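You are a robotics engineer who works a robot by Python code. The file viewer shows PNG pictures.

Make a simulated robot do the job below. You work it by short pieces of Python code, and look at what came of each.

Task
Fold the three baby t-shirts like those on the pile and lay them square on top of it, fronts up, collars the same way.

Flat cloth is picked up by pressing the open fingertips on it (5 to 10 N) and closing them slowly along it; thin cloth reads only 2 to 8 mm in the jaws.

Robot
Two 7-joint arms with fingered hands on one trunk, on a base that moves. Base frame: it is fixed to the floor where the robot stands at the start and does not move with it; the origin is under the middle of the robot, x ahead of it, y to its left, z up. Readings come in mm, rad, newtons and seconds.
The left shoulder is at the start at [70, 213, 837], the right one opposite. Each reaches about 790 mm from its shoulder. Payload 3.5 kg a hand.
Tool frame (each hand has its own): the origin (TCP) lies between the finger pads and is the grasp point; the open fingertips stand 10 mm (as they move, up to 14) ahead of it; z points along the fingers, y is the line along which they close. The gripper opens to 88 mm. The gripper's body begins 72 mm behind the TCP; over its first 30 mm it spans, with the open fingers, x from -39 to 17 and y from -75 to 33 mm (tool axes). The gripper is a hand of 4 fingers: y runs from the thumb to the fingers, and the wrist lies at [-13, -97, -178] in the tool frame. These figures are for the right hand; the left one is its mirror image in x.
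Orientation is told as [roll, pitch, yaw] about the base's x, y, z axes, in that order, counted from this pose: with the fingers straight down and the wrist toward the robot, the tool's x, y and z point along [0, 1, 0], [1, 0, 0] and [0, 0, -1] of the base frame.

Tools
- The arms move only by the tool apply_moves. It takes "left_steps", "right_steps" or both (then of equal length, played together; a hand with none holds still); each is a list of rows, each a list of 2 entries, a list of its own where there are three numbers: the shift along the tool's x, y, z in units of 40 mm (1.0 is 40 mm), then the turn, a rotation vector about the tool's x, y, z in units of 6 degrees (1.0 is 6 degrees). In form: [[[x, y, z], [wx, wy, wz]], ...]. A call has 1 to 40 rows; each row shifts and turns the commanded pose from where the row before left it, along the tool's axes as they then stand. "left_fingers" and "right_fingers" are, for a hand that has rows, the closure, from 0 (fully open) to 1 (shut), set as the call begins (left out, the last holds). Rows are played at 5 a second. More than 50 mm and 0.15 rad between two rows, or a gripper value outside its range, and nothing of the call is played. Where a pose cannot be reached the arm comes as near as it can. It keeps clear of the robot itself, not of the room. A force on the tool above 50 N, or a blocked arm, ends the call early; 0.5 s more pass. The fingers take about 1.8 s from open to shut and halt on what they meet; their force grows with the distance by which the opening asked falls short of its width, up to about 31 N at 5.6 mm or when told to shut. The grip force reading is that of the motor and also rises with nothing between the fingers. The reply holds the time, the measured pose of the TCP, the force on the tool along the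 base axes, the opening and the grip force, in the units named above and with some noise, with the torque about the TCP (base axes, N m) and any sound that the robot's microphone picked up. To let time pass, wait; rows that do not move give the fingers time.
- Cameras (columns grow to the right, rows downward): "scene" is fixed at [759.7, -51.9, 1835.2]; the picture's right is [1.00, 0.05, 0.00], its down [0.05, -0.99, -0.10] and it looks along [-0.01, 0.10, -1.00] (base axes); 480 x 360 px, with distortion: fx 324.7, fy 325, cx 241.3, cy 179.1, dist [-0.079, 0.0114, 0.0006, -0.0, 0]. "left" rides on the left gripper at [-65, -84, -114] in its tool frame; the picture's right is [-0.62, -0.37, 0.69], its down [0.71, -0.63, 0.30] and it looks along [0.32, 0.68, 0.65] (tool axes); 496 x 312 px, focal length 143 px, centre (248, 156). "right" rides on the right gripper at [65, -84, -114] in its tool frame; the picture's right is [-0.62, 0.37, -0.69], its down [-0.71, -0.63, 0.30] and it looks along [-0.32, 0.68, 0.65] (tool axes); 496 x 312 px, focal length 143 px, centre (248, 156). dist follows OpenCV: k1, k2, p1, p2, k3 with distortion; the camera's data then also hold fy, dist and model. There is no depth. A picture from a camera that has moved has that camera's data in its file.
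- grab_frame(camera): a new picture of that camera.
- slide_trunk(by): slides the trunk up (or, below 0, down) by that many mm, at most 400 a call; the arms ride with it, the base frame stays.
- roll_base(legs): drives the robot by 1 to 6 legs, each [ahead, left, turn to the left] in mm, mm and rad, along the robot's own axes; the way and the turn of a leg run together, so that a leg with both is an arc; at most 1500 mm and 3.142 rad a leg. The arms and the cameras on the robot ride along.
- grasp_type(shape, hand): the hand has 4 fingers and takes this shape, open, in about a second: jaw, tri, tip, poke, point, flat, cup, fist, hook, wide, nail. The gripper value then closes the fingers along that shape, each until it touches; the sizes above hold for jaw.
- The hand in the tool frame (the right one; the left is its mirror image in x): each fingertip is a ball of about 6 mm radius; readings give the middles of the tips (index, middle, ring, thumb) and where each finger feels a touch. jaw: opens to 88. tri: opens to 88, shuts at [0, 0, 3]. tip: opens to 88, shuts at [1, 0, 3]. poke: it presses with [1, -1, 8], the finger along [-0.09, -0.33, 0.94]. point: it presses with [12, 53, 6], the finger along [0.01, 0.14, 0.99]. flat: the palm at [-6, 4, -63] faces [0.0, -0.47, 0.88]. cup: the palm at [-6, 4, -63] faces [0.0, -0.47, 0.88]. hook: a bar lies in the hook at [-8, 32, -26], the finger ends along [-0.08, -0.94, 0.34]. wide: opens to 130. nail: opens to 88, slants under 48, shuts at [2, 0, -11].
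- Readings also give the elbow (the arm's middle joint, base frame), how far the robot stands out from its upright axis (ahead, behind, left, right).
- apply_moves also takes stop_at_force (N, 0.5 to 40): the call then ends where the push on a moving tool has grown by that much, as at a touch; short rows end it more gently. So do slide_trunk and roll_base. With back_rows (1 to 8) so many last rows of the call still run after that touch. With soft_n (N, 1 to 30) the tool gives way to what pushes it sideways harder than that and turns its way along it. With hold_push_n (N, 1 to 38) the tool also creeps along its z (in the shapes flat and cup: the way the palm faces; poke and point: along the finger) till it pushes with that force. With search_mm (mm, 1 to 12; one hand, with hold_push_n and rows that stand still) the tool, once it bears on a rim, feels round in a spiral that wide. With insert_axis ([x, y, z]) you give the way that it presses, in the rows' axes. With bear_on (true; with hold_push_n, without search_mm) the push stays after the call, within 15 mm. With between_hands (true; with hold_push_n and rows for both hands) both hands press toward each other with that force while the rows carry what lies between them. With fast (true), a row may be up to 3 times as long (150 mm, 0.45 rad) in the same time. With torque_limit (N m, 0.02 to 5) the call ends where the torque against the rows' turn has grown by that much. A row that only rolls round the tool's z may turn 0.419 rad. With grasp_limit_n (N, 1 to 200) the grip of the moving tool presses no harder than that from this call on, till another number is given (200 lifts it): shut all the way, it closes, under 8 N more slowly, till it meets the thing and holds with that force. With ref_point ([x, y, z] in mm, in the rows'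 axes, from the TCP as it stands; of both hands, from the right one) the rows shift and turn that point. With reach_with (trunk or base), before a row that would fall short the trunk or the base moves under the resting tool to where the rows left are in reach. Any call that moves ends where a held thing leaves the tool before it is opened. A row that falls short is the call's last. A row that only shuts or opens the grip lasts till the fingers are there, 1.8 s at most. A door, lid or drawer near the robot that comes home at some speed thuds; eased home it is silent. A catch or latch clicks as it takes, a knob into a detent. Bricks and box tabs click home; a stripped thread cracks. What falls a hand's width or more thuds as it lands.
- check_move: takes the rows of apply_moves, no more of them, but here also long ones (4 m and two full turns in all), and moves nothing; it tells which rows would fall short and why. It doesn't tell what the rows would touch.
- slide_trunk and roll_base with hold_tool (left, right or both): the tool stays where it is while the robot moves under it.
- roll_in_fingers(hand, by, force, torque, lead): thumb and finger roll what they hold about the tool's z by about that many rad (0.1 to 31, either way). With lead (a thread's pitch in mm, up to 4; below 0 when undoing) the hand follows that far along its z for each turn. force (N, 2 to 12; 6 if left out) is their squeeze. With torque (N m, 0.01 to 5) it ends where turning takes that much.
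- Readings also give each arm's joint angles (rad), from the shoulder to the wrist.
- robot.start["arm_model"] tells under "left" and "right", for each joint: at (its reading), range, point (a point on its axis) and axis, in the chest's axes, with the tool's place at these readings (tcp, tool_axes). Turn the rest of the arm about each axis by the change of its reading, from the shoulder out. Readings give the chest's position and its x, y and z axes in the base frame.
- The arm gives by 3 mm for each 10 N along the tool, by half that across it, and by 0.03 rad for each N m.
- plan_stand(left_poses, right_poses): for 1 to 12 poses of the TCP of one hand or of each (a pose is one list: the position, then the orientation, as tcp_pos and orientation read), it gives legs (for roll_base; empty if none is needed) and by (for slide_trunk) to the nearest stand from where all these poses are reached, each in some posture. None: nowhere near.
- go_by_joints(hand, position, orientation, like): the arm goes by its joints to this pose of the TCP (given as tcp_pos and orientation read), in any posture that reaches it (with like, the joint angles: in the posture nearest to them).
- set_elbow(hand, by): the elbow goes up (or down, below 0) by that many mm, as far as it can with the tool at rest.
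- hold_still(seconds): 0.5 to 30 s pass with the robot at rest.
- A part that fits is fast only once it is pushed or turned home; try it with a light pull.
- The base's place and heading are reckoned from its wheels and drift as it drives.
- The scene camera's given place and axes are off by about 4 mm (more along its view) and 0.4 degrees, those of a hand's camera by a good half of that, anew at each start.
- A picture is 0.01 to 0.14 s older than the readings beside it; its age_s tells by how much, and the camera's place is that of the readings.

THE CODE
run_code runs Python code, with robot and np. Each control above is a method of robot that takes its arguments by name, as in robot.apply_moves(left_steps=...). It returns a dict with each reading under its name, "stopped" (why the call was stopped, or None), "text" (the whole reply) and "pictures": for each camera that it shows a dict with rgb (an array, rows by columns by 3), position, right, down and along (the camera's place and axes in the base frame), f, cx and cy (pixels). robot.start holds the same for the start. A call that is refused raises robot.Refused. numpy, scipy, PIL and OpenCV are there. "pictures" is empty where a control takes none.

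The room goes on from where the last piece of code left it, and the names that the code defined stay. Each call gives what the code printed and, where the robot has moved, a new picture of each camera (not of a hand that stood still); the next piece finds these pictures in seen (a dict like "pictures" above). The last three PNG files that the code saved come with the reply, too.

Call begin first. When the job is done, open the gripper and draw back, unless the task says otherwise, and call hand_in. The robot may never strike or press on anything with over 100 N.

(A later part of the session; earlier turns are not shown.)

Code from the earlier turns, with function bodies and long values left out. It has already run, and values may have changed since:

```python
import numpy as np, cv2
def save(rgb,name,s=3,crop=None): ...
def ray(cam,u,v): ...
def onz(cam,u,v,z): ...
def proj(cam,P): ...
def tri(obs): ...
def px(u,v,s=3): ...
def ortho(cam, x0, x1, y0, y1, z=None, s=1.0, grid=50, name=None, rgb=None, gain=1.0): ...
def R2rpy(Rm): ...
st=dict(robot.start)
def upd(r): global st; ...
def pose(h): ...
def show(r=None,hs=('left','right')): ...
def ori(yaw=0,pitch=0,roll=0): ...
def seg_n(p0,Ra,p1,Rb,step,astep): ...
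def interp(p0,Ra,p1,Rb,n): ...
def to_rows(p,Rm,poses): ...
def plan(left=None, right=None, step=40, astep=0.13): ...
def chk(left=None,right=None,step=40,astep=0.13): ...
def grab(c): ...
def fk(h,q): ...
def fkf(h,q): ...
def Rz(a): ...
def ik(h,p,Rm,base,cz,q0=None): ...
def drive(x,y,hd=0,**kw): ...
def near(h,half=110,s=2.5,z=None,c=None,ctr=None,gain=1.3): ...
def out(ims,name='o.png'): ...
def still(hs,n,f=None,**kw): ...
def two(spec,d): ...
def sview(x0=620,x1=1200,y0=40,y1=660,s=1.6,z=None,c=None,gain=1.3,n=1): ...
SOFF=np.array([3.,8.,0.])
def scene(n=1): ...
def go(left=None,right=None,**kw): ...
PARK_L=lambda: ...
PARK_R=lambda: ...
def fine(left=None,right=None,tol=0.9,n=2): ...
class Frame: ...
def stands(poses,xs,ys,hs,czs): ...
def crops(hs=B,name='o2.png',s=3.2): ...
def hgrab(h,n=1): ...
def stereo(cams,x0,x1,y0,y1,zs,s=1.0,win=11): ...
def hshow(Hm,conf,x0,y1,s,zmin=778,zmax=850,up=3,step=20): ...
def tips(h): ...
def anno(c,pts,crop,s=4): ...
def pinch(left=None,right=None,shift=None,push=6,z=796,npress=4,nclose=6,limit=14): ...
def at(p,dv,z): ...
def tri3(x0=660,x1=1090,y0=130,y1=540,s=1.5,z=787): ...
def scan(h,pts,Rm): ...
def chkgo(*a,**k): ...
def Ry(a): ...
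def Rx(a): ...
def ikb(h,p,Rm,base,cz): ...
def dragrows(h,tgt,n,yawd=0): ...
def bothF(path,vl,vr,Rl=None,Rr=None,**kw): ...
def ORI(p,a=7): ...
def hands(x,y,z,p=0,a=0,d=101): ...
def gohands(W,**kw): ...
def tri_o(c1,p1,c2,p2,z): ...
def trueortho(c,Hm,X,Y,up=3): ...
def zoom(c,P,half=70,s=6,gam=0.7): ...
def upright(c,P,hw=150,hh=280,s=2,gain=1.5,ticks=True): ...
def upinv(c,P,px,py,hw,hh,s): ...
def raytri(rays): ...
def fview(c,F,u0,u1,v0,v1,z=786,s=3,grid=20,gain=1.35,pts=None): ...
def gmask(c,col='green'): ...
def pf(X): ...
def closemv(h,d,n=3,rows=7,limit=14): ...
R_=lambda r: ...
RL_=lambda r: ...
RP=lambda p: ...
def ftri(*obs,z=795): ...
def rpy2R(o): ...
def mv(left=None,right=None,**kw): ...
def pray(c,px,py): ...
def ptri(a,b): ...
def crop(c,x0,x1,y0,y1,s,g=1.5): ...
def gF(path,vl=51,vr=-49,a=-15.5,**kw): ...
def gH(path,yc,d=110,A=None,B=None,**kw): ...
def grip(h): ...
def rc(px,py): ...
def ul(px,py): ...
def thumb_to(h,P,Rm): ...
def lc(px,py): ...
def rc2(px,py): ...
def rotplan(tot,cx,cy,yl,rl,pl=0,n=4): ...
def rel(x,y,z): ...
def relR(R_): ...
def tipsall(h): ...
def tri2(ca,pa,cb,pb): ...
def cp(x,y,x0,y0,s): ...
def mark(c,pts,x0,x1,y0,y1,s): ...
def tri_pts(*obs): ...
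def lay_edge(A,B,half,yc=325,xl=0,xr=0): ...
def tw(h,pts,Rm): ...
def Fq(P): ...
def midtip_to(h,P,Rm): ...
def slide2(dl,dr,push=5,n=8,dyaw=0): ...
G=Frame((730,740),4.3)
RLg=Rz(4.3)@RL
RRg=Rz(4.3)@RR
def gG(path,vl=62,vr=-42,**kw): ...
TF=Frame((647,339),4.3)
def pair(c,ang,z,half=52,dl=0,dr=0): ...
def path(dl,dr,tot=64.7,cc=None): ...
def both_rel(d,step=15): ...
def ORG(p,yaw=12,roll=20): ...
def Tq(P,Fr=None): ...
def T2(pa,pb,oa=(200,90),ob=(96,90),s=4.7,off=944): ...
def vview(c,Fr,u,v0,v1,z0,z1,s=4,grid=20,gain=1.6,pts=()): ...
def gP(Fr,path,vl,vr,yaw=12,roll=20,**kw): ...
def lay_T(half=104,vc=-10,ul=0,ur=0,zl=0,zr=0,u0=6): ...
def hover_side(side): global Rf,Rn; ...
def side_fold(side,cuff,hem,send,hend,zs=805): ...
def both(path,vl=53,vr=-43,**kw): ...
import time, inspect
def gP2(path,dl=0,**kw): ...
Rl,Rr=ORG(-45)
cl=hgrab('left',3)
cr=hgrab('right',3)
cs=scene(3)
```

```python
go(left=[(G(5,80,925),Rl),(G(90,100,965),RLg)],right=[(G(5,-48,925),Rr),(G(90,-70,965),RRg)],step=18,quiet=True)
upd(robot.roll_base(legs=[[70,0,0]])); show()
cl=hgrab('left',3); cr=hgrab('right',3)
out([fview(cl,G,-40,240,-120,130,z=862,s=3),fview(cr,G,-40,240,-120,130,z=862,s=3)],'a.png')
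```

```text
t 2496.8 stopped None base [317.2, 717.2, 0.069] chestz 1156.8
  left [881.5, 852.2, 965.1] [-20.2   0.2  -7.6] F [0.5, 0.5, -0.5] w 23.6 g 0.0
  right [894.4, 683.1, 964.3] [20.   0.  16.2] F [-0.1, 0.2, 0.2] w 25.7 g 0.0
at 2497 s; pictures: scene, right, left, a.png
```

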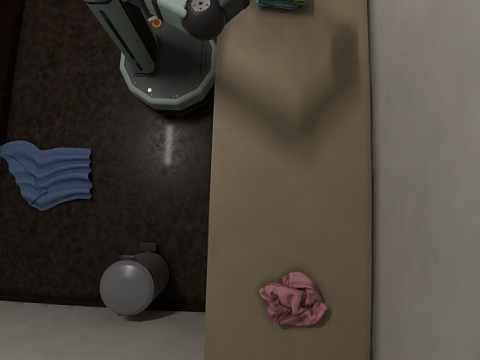

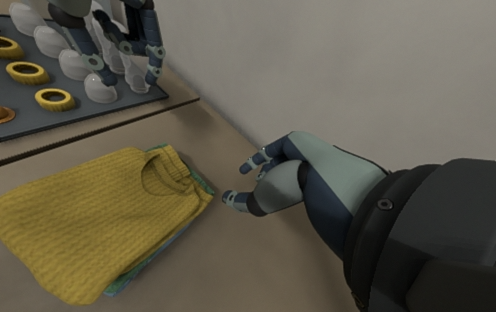

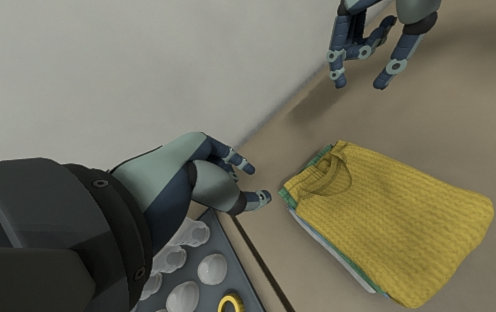

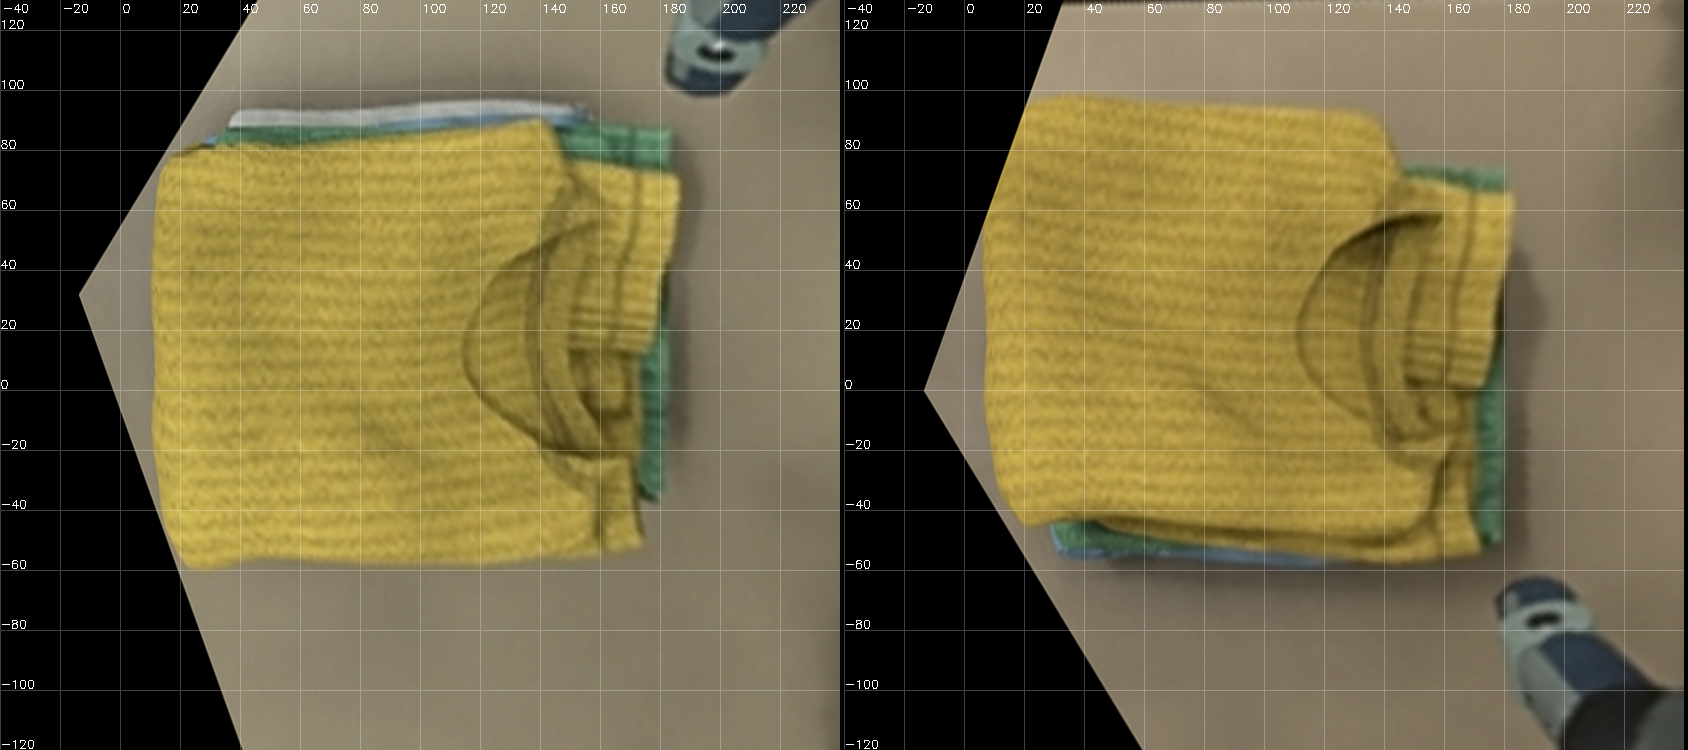

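```python
upd(robot.slide_trunk(by=-60))
go(left=[(G(105,66,895),RLg)],right=[(G(108,-30,895),RRg)],step=20,quiet=True,lf=0.95,rf=0.95)
still(('left','right'),2)
go(left=[(G(105,66,864),RLg)],right=[(G(108,-30,864),RRg)],step=8,quiet=True); show()
go(left=[(G(130,64,863),RLg)],right=[(G(130,-32,863),RRg)],step=5,quiet=True); show()
go(left=[(G(130,66,890),RLg),(G(160,100,965),RLg)],right=[(G(130,-34,890),RRg),(G(160,-70,965),RRg)],step=14,quiet=True); show()
cl=hgrab('left',3); cr=hgrab('right',3)
out([fview(cl,G,-40,240,-120,130,z=862,s=3),fview(cr,G,-40,240,-120,130,z=862,s=3)],'a.png')
```

```text
t 2502.6 stopped None base [317.1, 717.2, 0.069] chestz 1094.0
  left [828.7, 813.0, 862.1] [-20.2  -0.3  -7.7] F [-0.8, -0.7, 0.2] w 3.7 g 0.0
  right [840.1, 717.3, 865.0] [20.   0.  16.2] F [-0.5, 0.0, 0.6] w 4.6 g 0.0
t 2504.0 stopped None base [317.1, 717.2, 0.069] chestz 1094.0
  left [856.5, 815.4, 861.3] [-19.7  -0.2  -7.7] F [0.0, 0.2, 0.6] w 6.0 g 0.0
  right [861.1, 717.7, 862.2] [20.1  0.1 16.8] F [0.1, 0.0, -0.2] w 4.6 g 0.0
t 2506.6 stopped None base [317.1, 717.2, 0.069] chestz 1093.6
  left [882.5, 850.2, 966.6] [-19.8   0.4  -7.7] F [0.5, 0.3, -0.1] w 6.0 g 0.0
  right [894.9, 681.9, 965.6] [19.9  0.2 16.2] F [-0.1, -0.4, -0.3] w 4.6 g 0.1
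at 2507 s; pictures: scene, right, left, a.png
```

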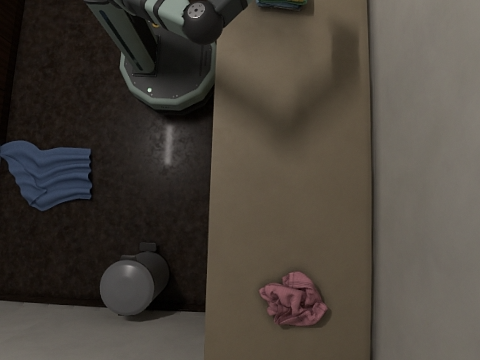

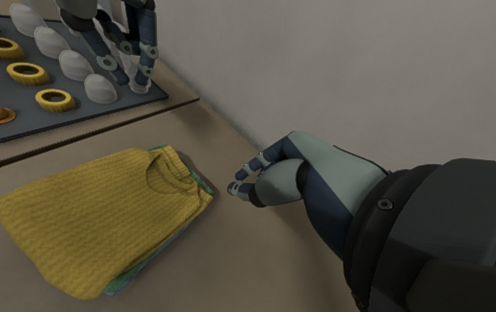

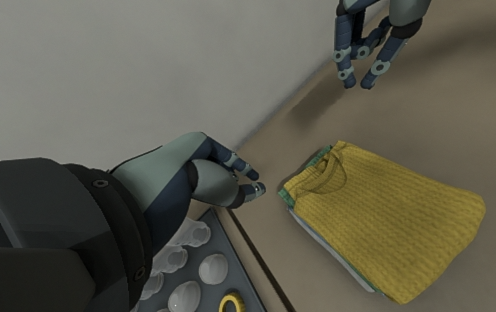

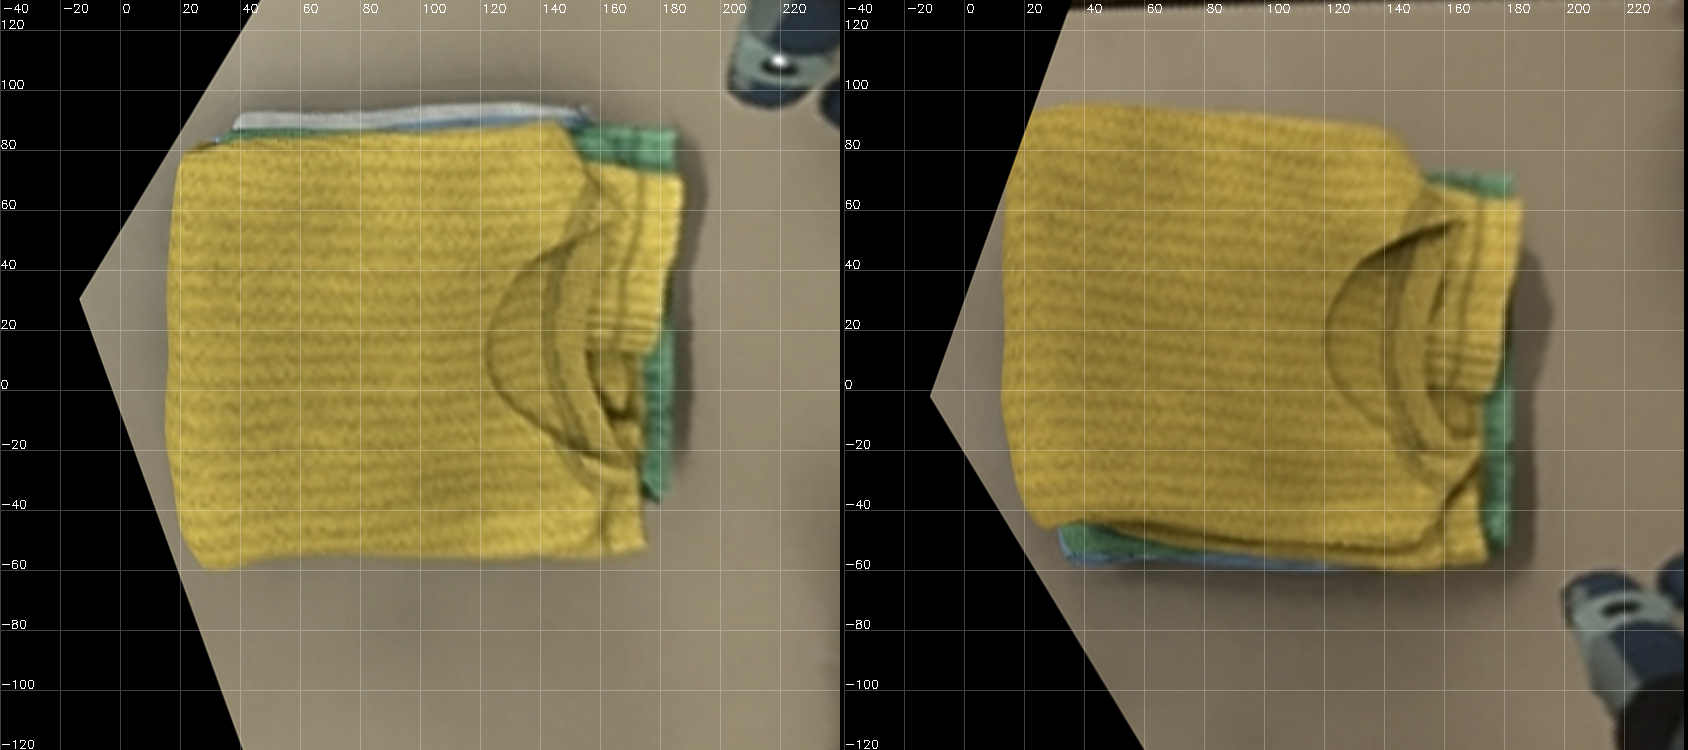

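```python
go(left=[(G(105,64,895),RLg)],right=[(G(108,-30,895),RRg)],step=25,quiet=True)
go(left=[(G(105,64,860),RLg)],right=[(G(108,-30,861),RRg)],step=8,quiet=True); show()
go(left=[(G(133,62,859),RLg)],right=[(G(130,-33,860),RRg)],step=5,quiet=True); show()
go(left=[(G(133,66,890),RLg),(G(160,100,965),RLg)],right=[(G(130,-34,890),RRg),(G(160,-70,965),RRg)],step=14,quiet=True); show()
cl=hgrab('left',3); cr=hgrab('right',3)
out([fview(cl,G,-40,240,-120,130,z=862,s=3),fview(cr,G,-40,240,-120,130,z=862,s=3)],'a.png')
```

```text
t 2509.3 stopped None base [317.1, 717.2, 0.069] chestz 1093.2
  left [830.6, 811.4, 860.5] [-20.2   0.1  -7.8] F [-0.1, 0.1, 1.0] w 6.0 g 0.1
  right [839.9, 718.5, 861.7] [20.2 -0.2 16.6] F [0.4, -0.7, 0.9] w 4.6 g 0.1
t 2511.1 stopped None base [317.1, 717.2, 0.069] chestz 1093.2
  left [857.5, 810.4, 858.9] [-20.   -0.2  -7.8] F [0.0, -0.6, -0.2] w 6.0 g 0.0
  right [860.2, 716.5, 859.9] [20.1 -0.1 16. ] F [0.3, -0.7, 0.0] w 4.6 g 6.1
Traceback (most recent call last):
  File "code460", line 4, in <module>
    go(left=[(G(133,66,890),RLg),(G(160,100,965),RLg)],right=[(G(130,-34,890),RRg),(G(160,-70,965),RRg)],step=14,quiet=True); show()
    ~~^^^^^^^^^^^^^^^^^^^^^^^^^^^^^^^^^^^^^^^^^^^^^^^^^^^^^^^^^^^^^^^^^^^^^^^^^^^^^^^^^^^^^^^^^^^^^^^^^^^^^^^^^^^^^^^^^^^^^^
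  File "code23", line 3, in go
    def go(left=None,right=None,**kw): return _go(left,right,**kw)
                                              ~~~^^^^^^^^^^^^^^^^^
  File "code18", line 15, in go
    if r['stopped'] and 'stop_at_force' not in kw: raise RuntimeError(r['stopped'])
                                                   ^^^^^^^^^^^^^^^^^^^^^^^^^^^^^^^^
RuntimeError: stopped in row 3 (right hand): the held thing left the tool; the commanded pose is now the measured one
at 2512 s; pictures: scene, right, left
```

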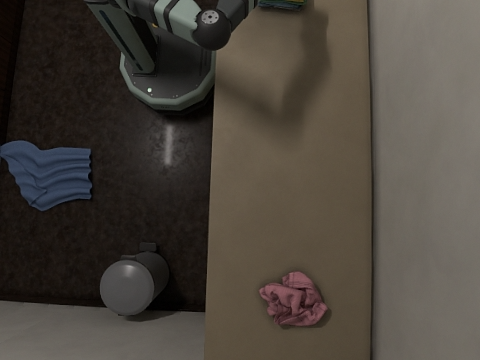

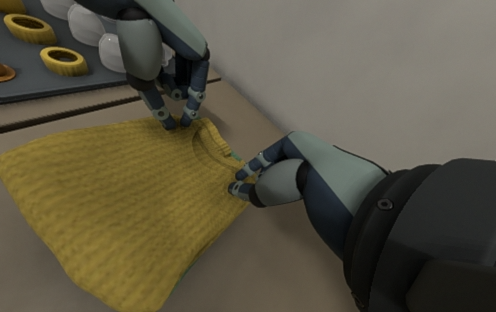

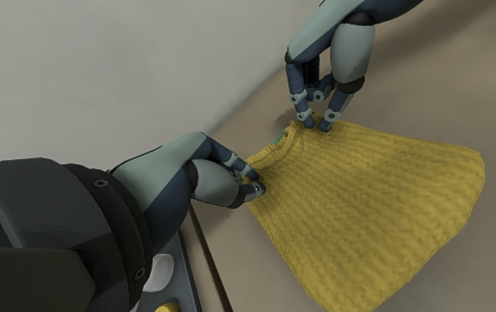

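```python
go(left=[(G(133,70,905),RLg),(G(160,100,965),RLg)],right=[(G(130,-38,905),RRg),(G(160,-70,965),RRg)],step=18,quiet=True,lf=0.7,rf=0.7); show()
cl=hgrab('left',3); cr=hgrab('right',3)
out([fview(cl,G,-40,240,-120,130,z=862,s=3),fview(cr,G,-40,240,-120,130,z=862,s=3)],'a.png')
print(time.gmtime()[3:6])
```

```text
t 2514.0 stopped None base [317.1, 717.2, 0.069] chestz 1093.3
  left [879.5, 851.8, 962.9] [-20.   -0.2  -7.8] F [-0.2, 0.2, -0.2] w 27.2 g 0.0
  right [894.7, 681.7, 966.2] [20.2 -0.1 16.1] F [-0.3, 0.7, 0.6] w 25.3 g 0.0
(11, 5, 3)
at 2514 s; pictures: scene, right, left, a.png
```

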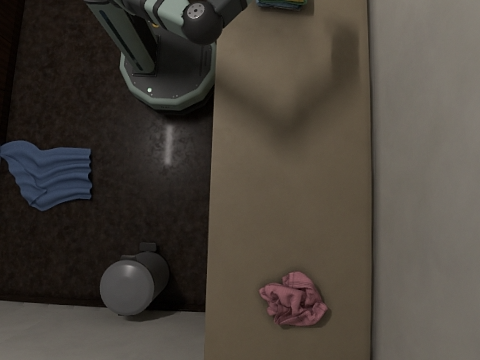

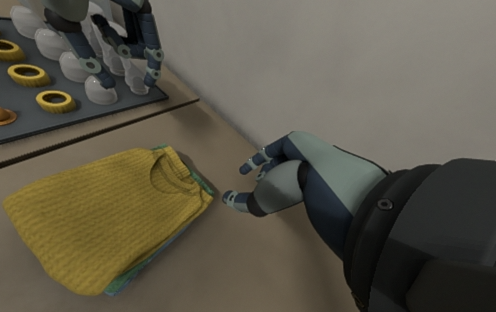

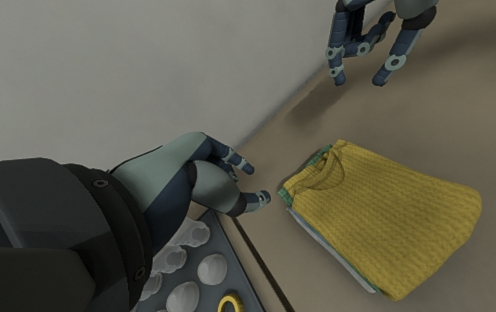

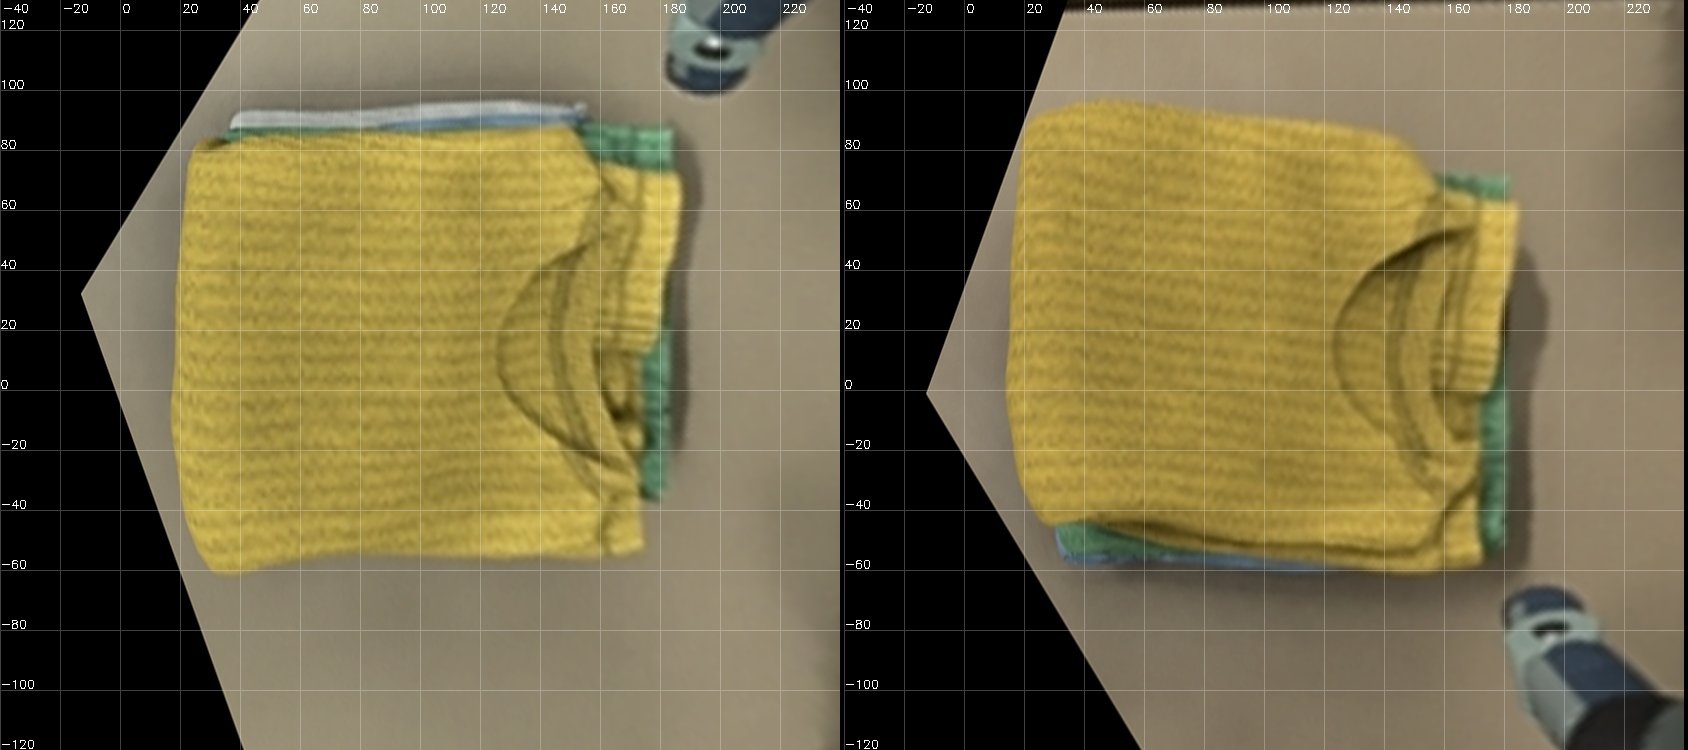

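```python
go(left=[(G(60,120,1010),RLg)],right=[(G(60,-100,1010),RRg)],step=30,quiet=True)
b=TF(-330,-150,0); drive(b[0],b[1],4.3)
upd(robot.slide_trunk(by=1040-st['chest position'][2])); show()
cs=scene(4)
print(SOFF)
out([fview(cs,TF,150,450,-800,-500,z=795,s=3)],'a.png')
```

```text
base [330.9, 160.2, 0.073] None
t 2520.7 stopped None base [330.9, 160.1, 0.073] chestz 1038.7
  left [797.2, 303.6, 958.6] [-20.1   0.1  -7.4] F [0.0, -1.1, 0.5] w 27.2 g 0.0
  right [813.2, 84.7, 956.8] [20.  -0.1 16.8] F [0.8, 0.9, -0.1] w 25.3 g 0.0
[3. 8. 0.]
at 2521 s; pictures: scene, right, left, a.png
```

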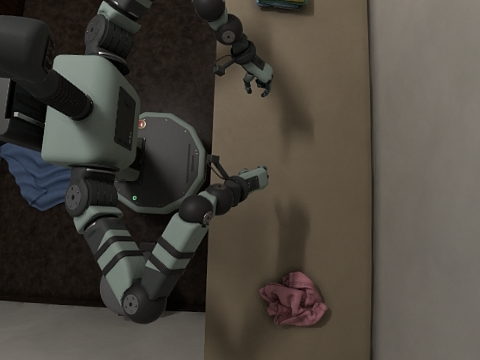

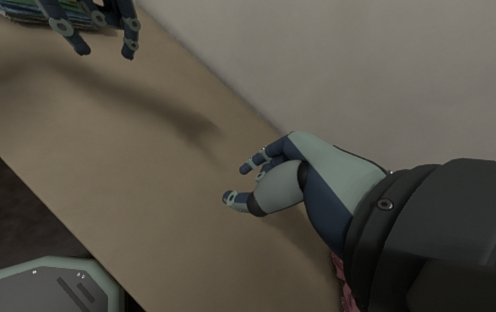

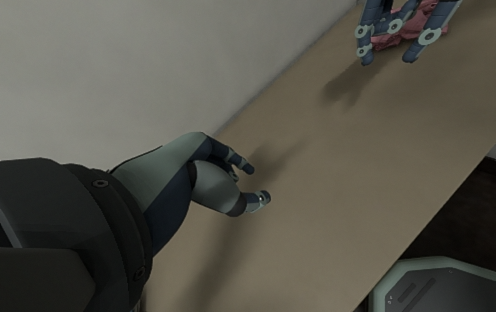

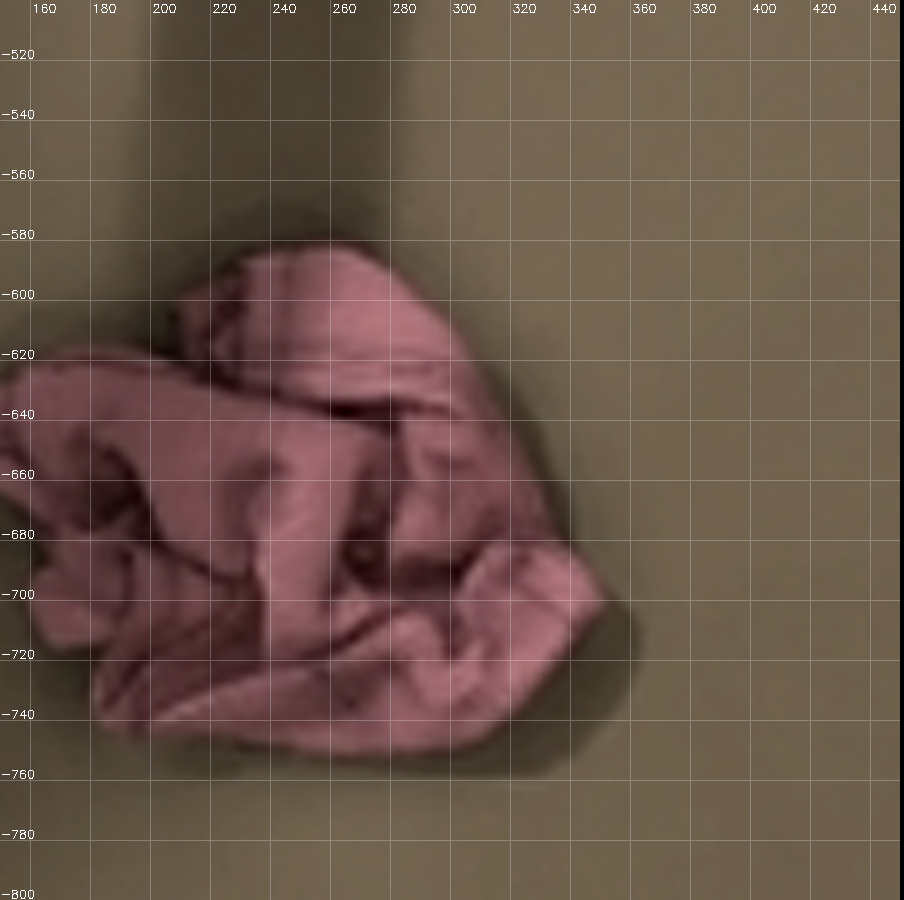

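```python
b=TF(-262,-265,0); drive(b[0],b[1],-14)
print(Tq(pose('left')[0],TF),Tq(pose('right')[0],TF))
Rl=ori(-35,0,-10); Rr=ori(-10,0,15)
go(left=[(TF(290,-540,900),Rl)],right=[(TF(250,-700,920),Rr)],step=30,quiet=True); show()
cl=hgrab('left',3); cr=hgrab('right',3)
out([fview(cl,TF,150,450,-780,-500,z=805,s=3),fview(cr,TF,150,450,-780,-500,z=805,s=3)],'a.png')
```

```text
base [408.9, 55.2, -0.245] None
[ 224.4 -310.8  957.6] [ 155.5 -517.3  956.4]
t 2526.0 stopped None base [408.9, 55.2, -0.245] chestz 1036.5
  left [977.1, -178.4, 898.2] [ -9.8   0.1 -34.9] F [-0.9, 0.1, 0.6] w 27.2 g 0.1
  right [950.6, -342.8, 916.9] [15.   0.  -9.7] F [-0.1, 0.7, 0.1] w 25.3 g 0.1
at 2526 s; pictures: scene, right, left, a.png
```

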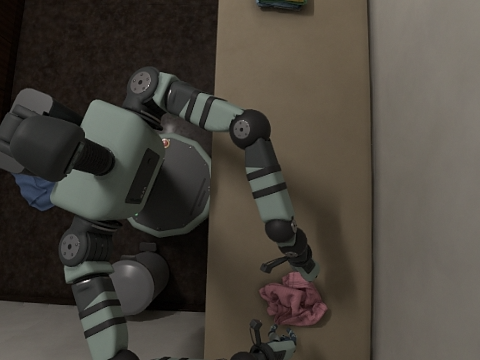

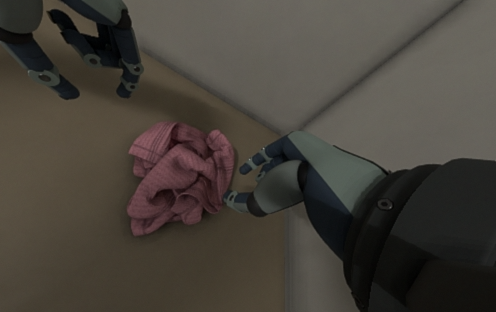

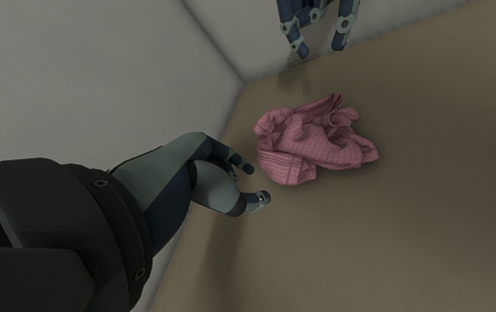

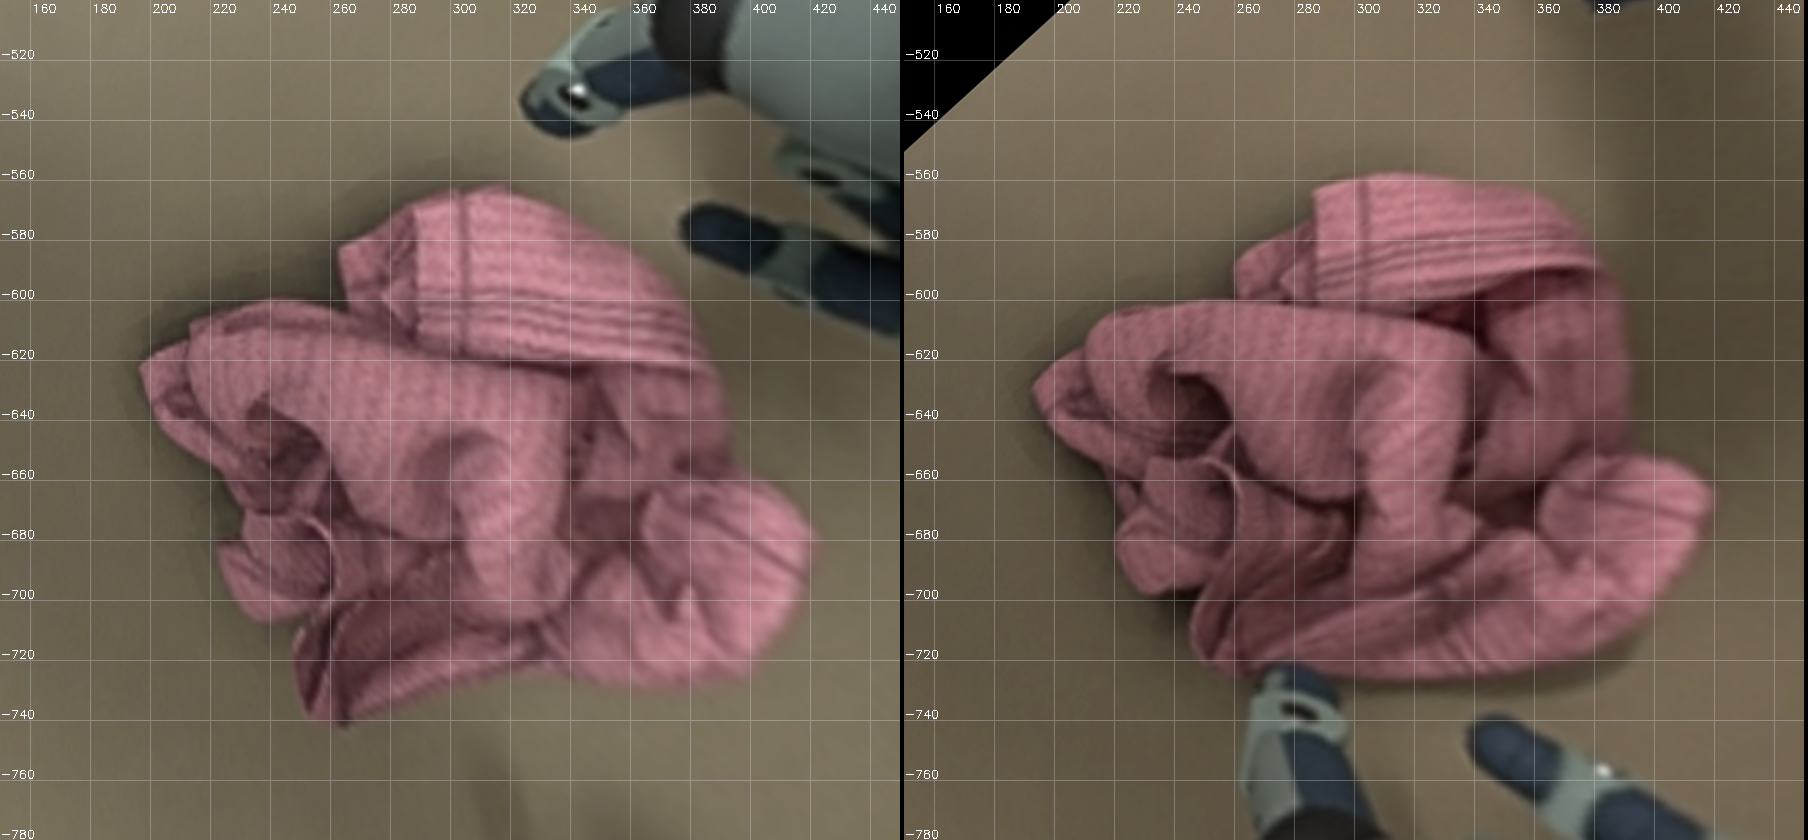

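```python
print(st['right_elbow'])
Rl=ori(-82,0,0)
go(left=[(TF(303,-570,900),ori(-60,0,-5)),(TF(303,-598,865),Rl)],right=[(TF(130,-690,940),ori(10,0,15)),(TF(110,-680,900),ori(15,0,15))],step=25,quiet=True,lf=0.62); show()
cl=hgrab('left',3); cr=hgrab('right',3)
out([fview(cl,TF,220,420,-690,-520,z=815,s=4.5,pts=tips('left')),fview(cr,TF,220,420,-690,-520,z=815,s=4.5,pts=tips('left'))],'a.png')
```

```text
[573.4, -413.1, 1116.3]
NOT MOVED: left hand would fall short: row 8 (row 8: joint 2 at its end (1 is at the shoulder); short by 10.0 mm and 0.087 rad; no clear posture reaches the last pose from here; it does with the base 100.0 mm ahead and 0.0 to the left; it does with the tool turned by [0.07, -0.524, 0.0] rad about the base axes; with reach_with the robot looks for a place from which the rows are in reach)
left fingertips at the last pose, as now bent (base frame): [[997.0, -253.0, 863.0], [1001.0, -230.0, 906.0], [1015.0, -225.0, 912.0], [992.0, -214.0, 864.0]]
right fingertips at the last pose, as now bent (base frame): [[825.0, -323.0, 898.0], [808.0, -346.0, 938.0], [809.0, -362.0, 942.0], [787.0, -333.0, 899.0]]
Traceback (most recent call last):
  File "code464", line 3, in <module>
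    go(left=[(TF(303,-570,900),ori(-60,0,-5)),(TF(303,-598,865),Rl)],right=[(TF(130,-690,940),ori(10,0,15)),(TF(110,-680,900),ori(15,0,15))],step=25,quiet=True,lf=0.62); show()
    ~~^^^^^^^^^^^^^^^^^^^^^^^^^^^^^^^^^^^^^^^^^^^^^^^^^^^^^^^^^^^^^^^^^^^^^^^^^^^^^^^^^^^^^^^^^^^^^^^^^^^^^^^^^^^^^^^^^^^^^^^^^^^^^^^^^^^^^^^^^^^^^^^^^^^^^^^^^^^^^^^^^^
  File "code23", line 3, in go
    def go(left=None,right=None,**kw): return _go(left,right,**kw)
                                              ~~~^^^^^^^^^^^^^^^^^
  File "code18", line 12, in go
    if not c.startswith('every'): print('NOT MOVED:',c); raise RuntimeError('unreachable')
                                                         ^^^^^^^^^^^^^^^^^^^^^^^^^^^^^^^^^
RuntimeError: unreachable
at 2526 s; pictures: scene
```

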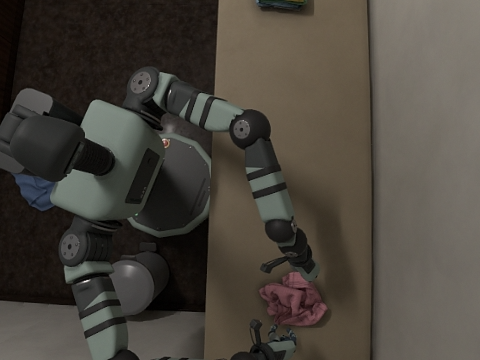

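```python
go(left=[(TF(260,-470,930),ori(-45,0,-5))],right=[(TF(150,-560,960),ori(5,0,15))],step=30,quiet=True,lf=0.62)
upd(robot.roll_base(legs=[[0,0,float(np.radians(-15))]])); show(); print(st['right_elbow'])
Rl=ori(-82,0,0)
go(left=[(TF(303,-598,865),Rl)],right=[(TF(105,-660,910),ori(12,0,15))],step=25,quiet=True,lf=0.62); show(); print(st['right_elbow'])
cl=hgrab('left',3); cr=hgrab('right',3)
out([fview(cl,TF,220,420,-690,-520,z=815,s=4.5,pts=tips('left')),fview(cr,TF,220,420,-690,-520,z=815,s=4.5,pts=tips('left'))],'a.png')
```

```text
t 2529.6 stopped None base [408.0, 56.1, -0.511] chestz 1037.9
  left [881.4, -243.9, 929.8] [ -5.2   0.2 -60.2] F [0.4, 0.4, -0.2] w 33.3 g 0.0
  right [755.9, -309.6, 962.4] [ 15.    0.  -10.4] F [0.0, 0.3, 0.5] w 25.3 g 0.0
[399.6, -444.4, 1140.6]
t 2531.3 stopped None base [408.0, 56.1, -0.511] chestz 1037.9
  left [993.5, -234.2, 866.7] [  0.3  -0.1 -81.8] F [-0.5, -0.1, 0.3] w 33.3 g 0.1
  right [801.4, -310.2, 910.5] [14.8  0.2 11.9] F [-1.0, -0.4, 0.4] w 25.3 g 0.0
[447.1, -440.9, 1119.3]
at 2531 s; pictures: scene, right, left, a.png
```

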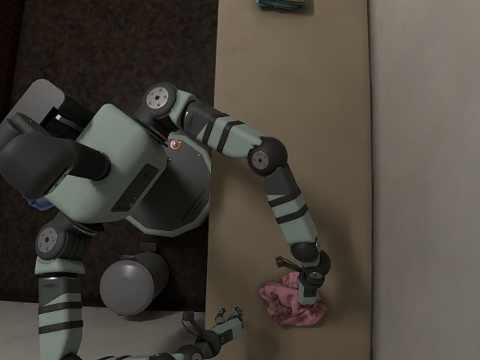

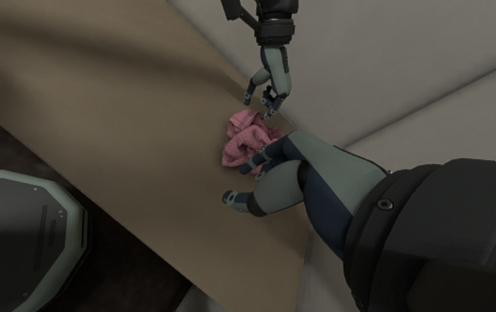

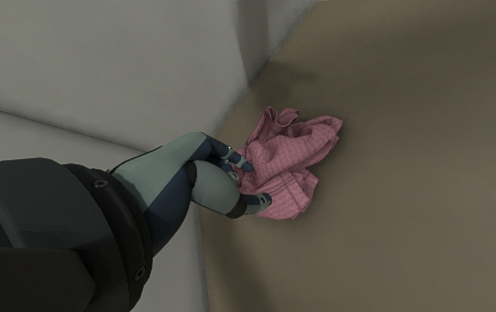

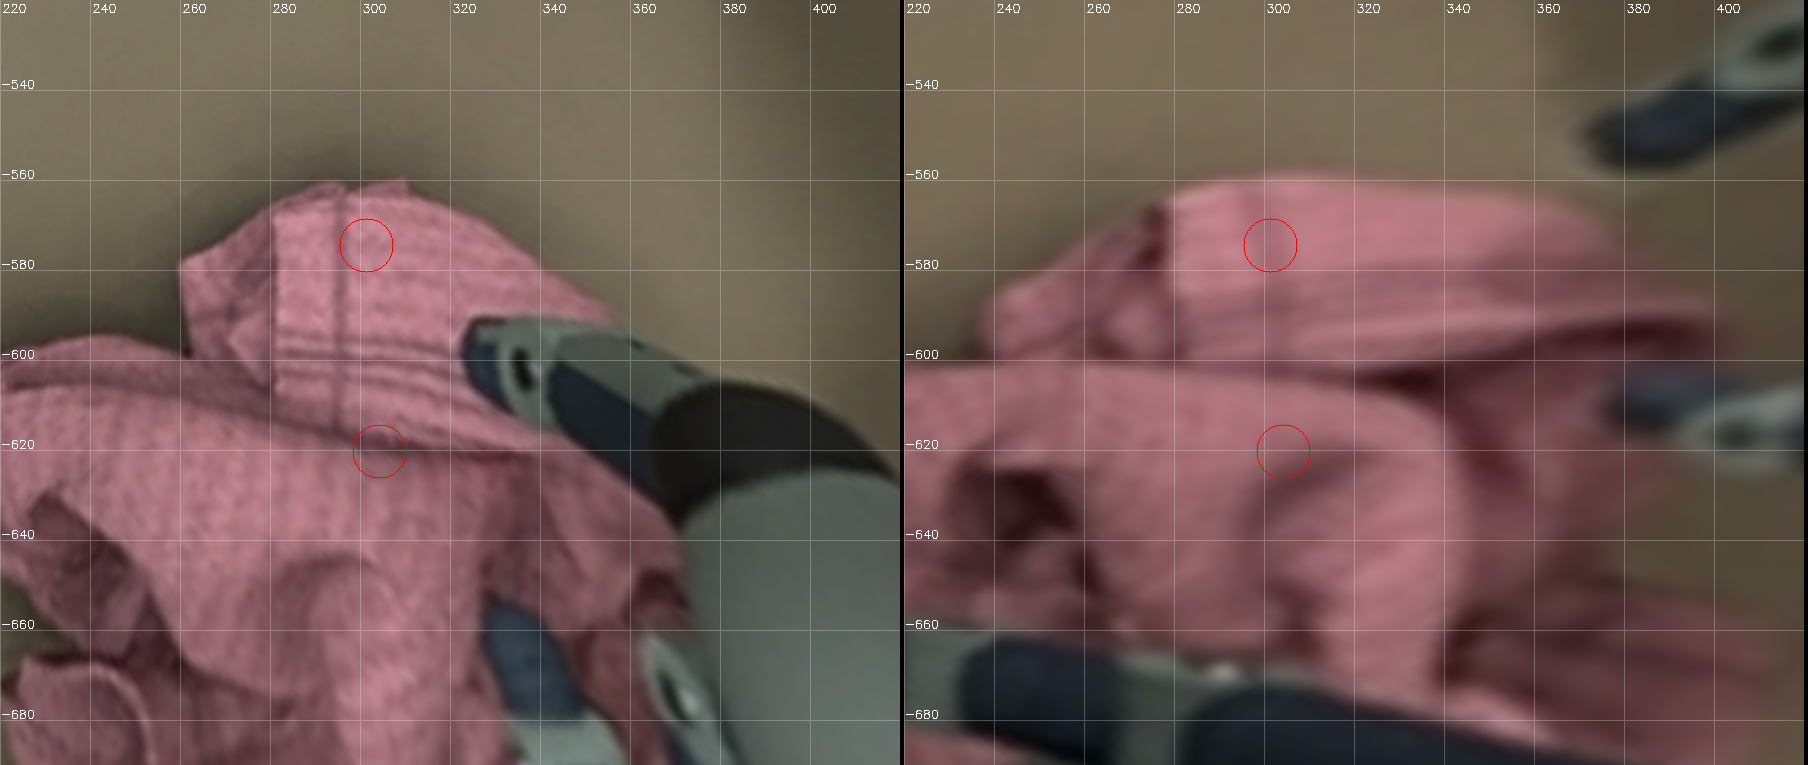

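```python
go(left=[(TF(294,-593,845),Rl)],step=15,quiet=True,lf=0.8); still(('left',),2)
go(left=[(TF(294,-593,806),Rl)],step=8,quiet=True); show(hs=('left',))
c1=hgrab('left',2); t1=tips('left')
still(('left',),5,f=1.0,grasp_limit_n=12); show(hs=('left',)); print(st['left_fingertips'][::3])
go(left=[(TF(294,-585,850),Rl)],step=10,quiet=True); show(hs=('left',)); print(st['left_fingertips'][::3])
cl=hgrab('left',3); cr=hgrab('right',3)
out([fview(c1,TF,220,420,-690,-520,z=805,s=4,pts=t1),fview(cl,TF,220,420,-690,-520,z=840,s=4)],'a.png')
```

```text
t 2534.8 stopped None base [408.0, 56.1, -0.511] chestz 1039.0
  left [984.6, -230.3, 806.0] [ -0.2   0.1 -82. ] F [0.3, 0.9, 0.8] w 18.6 g 0.1
t 2536.3 stopped None base [408.0, 56.1, -0.511] chestz 1039.0
  left [984.4, -230.1, 805.7] [ -0.2   0.1 -82. ] F [-0.4, 0.9, 0.5] w 0.0 g 11.8
[[-0.7, 6.2, 4.3], [-0.2, -7.2, 4.0]]
t 2537.8 stopped None base [408.0, 56.1, -0.511] chestz 1039.2
  left [983.9, -222.7, 850.6] [  0.    0.1 -82.2] F [-0.2, 0.3, 0.3] w 0.0 g 12.5
[[-4.2, -8.3, -1.1], [4.6, 4.2, -0.9]]
at 2538 s; pictures: scene, left, a.png
```

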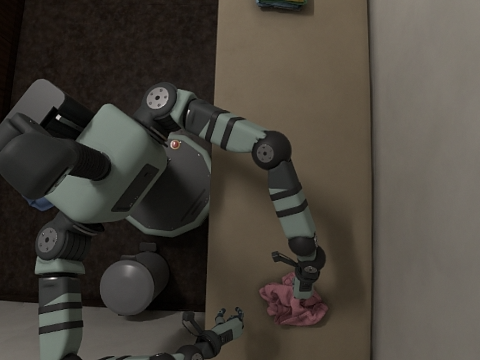

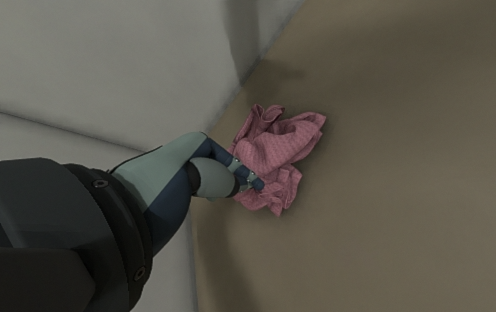

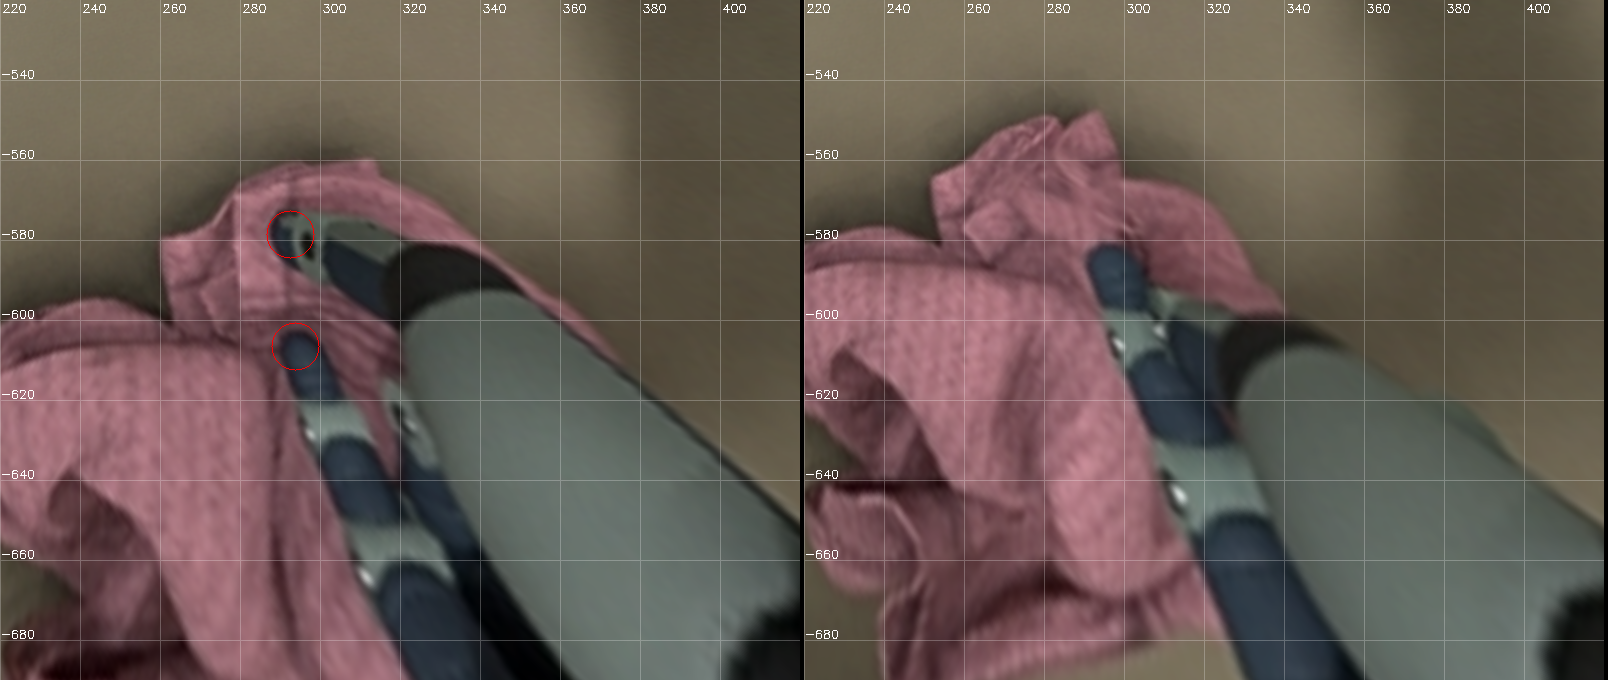

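```python
go(left=[(TF(275,-560,872),Rl)],step=15,quiet=True,lf=0.5); still(('left',),2); show(hs=('left',))
cl=hgrab('left',3); cr=hgrab('right',3)
out([fview(cl,TF,220,420,-690,-520,z=805,s=4.5),fview(cr,TF,220,420,-690,-520,z=805,s=4.5)],'a.png')
print(Tq(cl['position'],TF),Tq(cr['position'],TF))
```

```text
t 2539.7 stopped None base [408.0, 56.1, -0.511] chestz 1039.2
  left [962.6, -198.2, 872.4] [  0.    0.1 -82.1] F [0.0, -0.5, 0.1] w 44.1 g 0.2
[ 205.6 -481.5  985. ] [  19.2 -637.3 1038.1]
at 2540 s; pictures: scene, left, a.png
```

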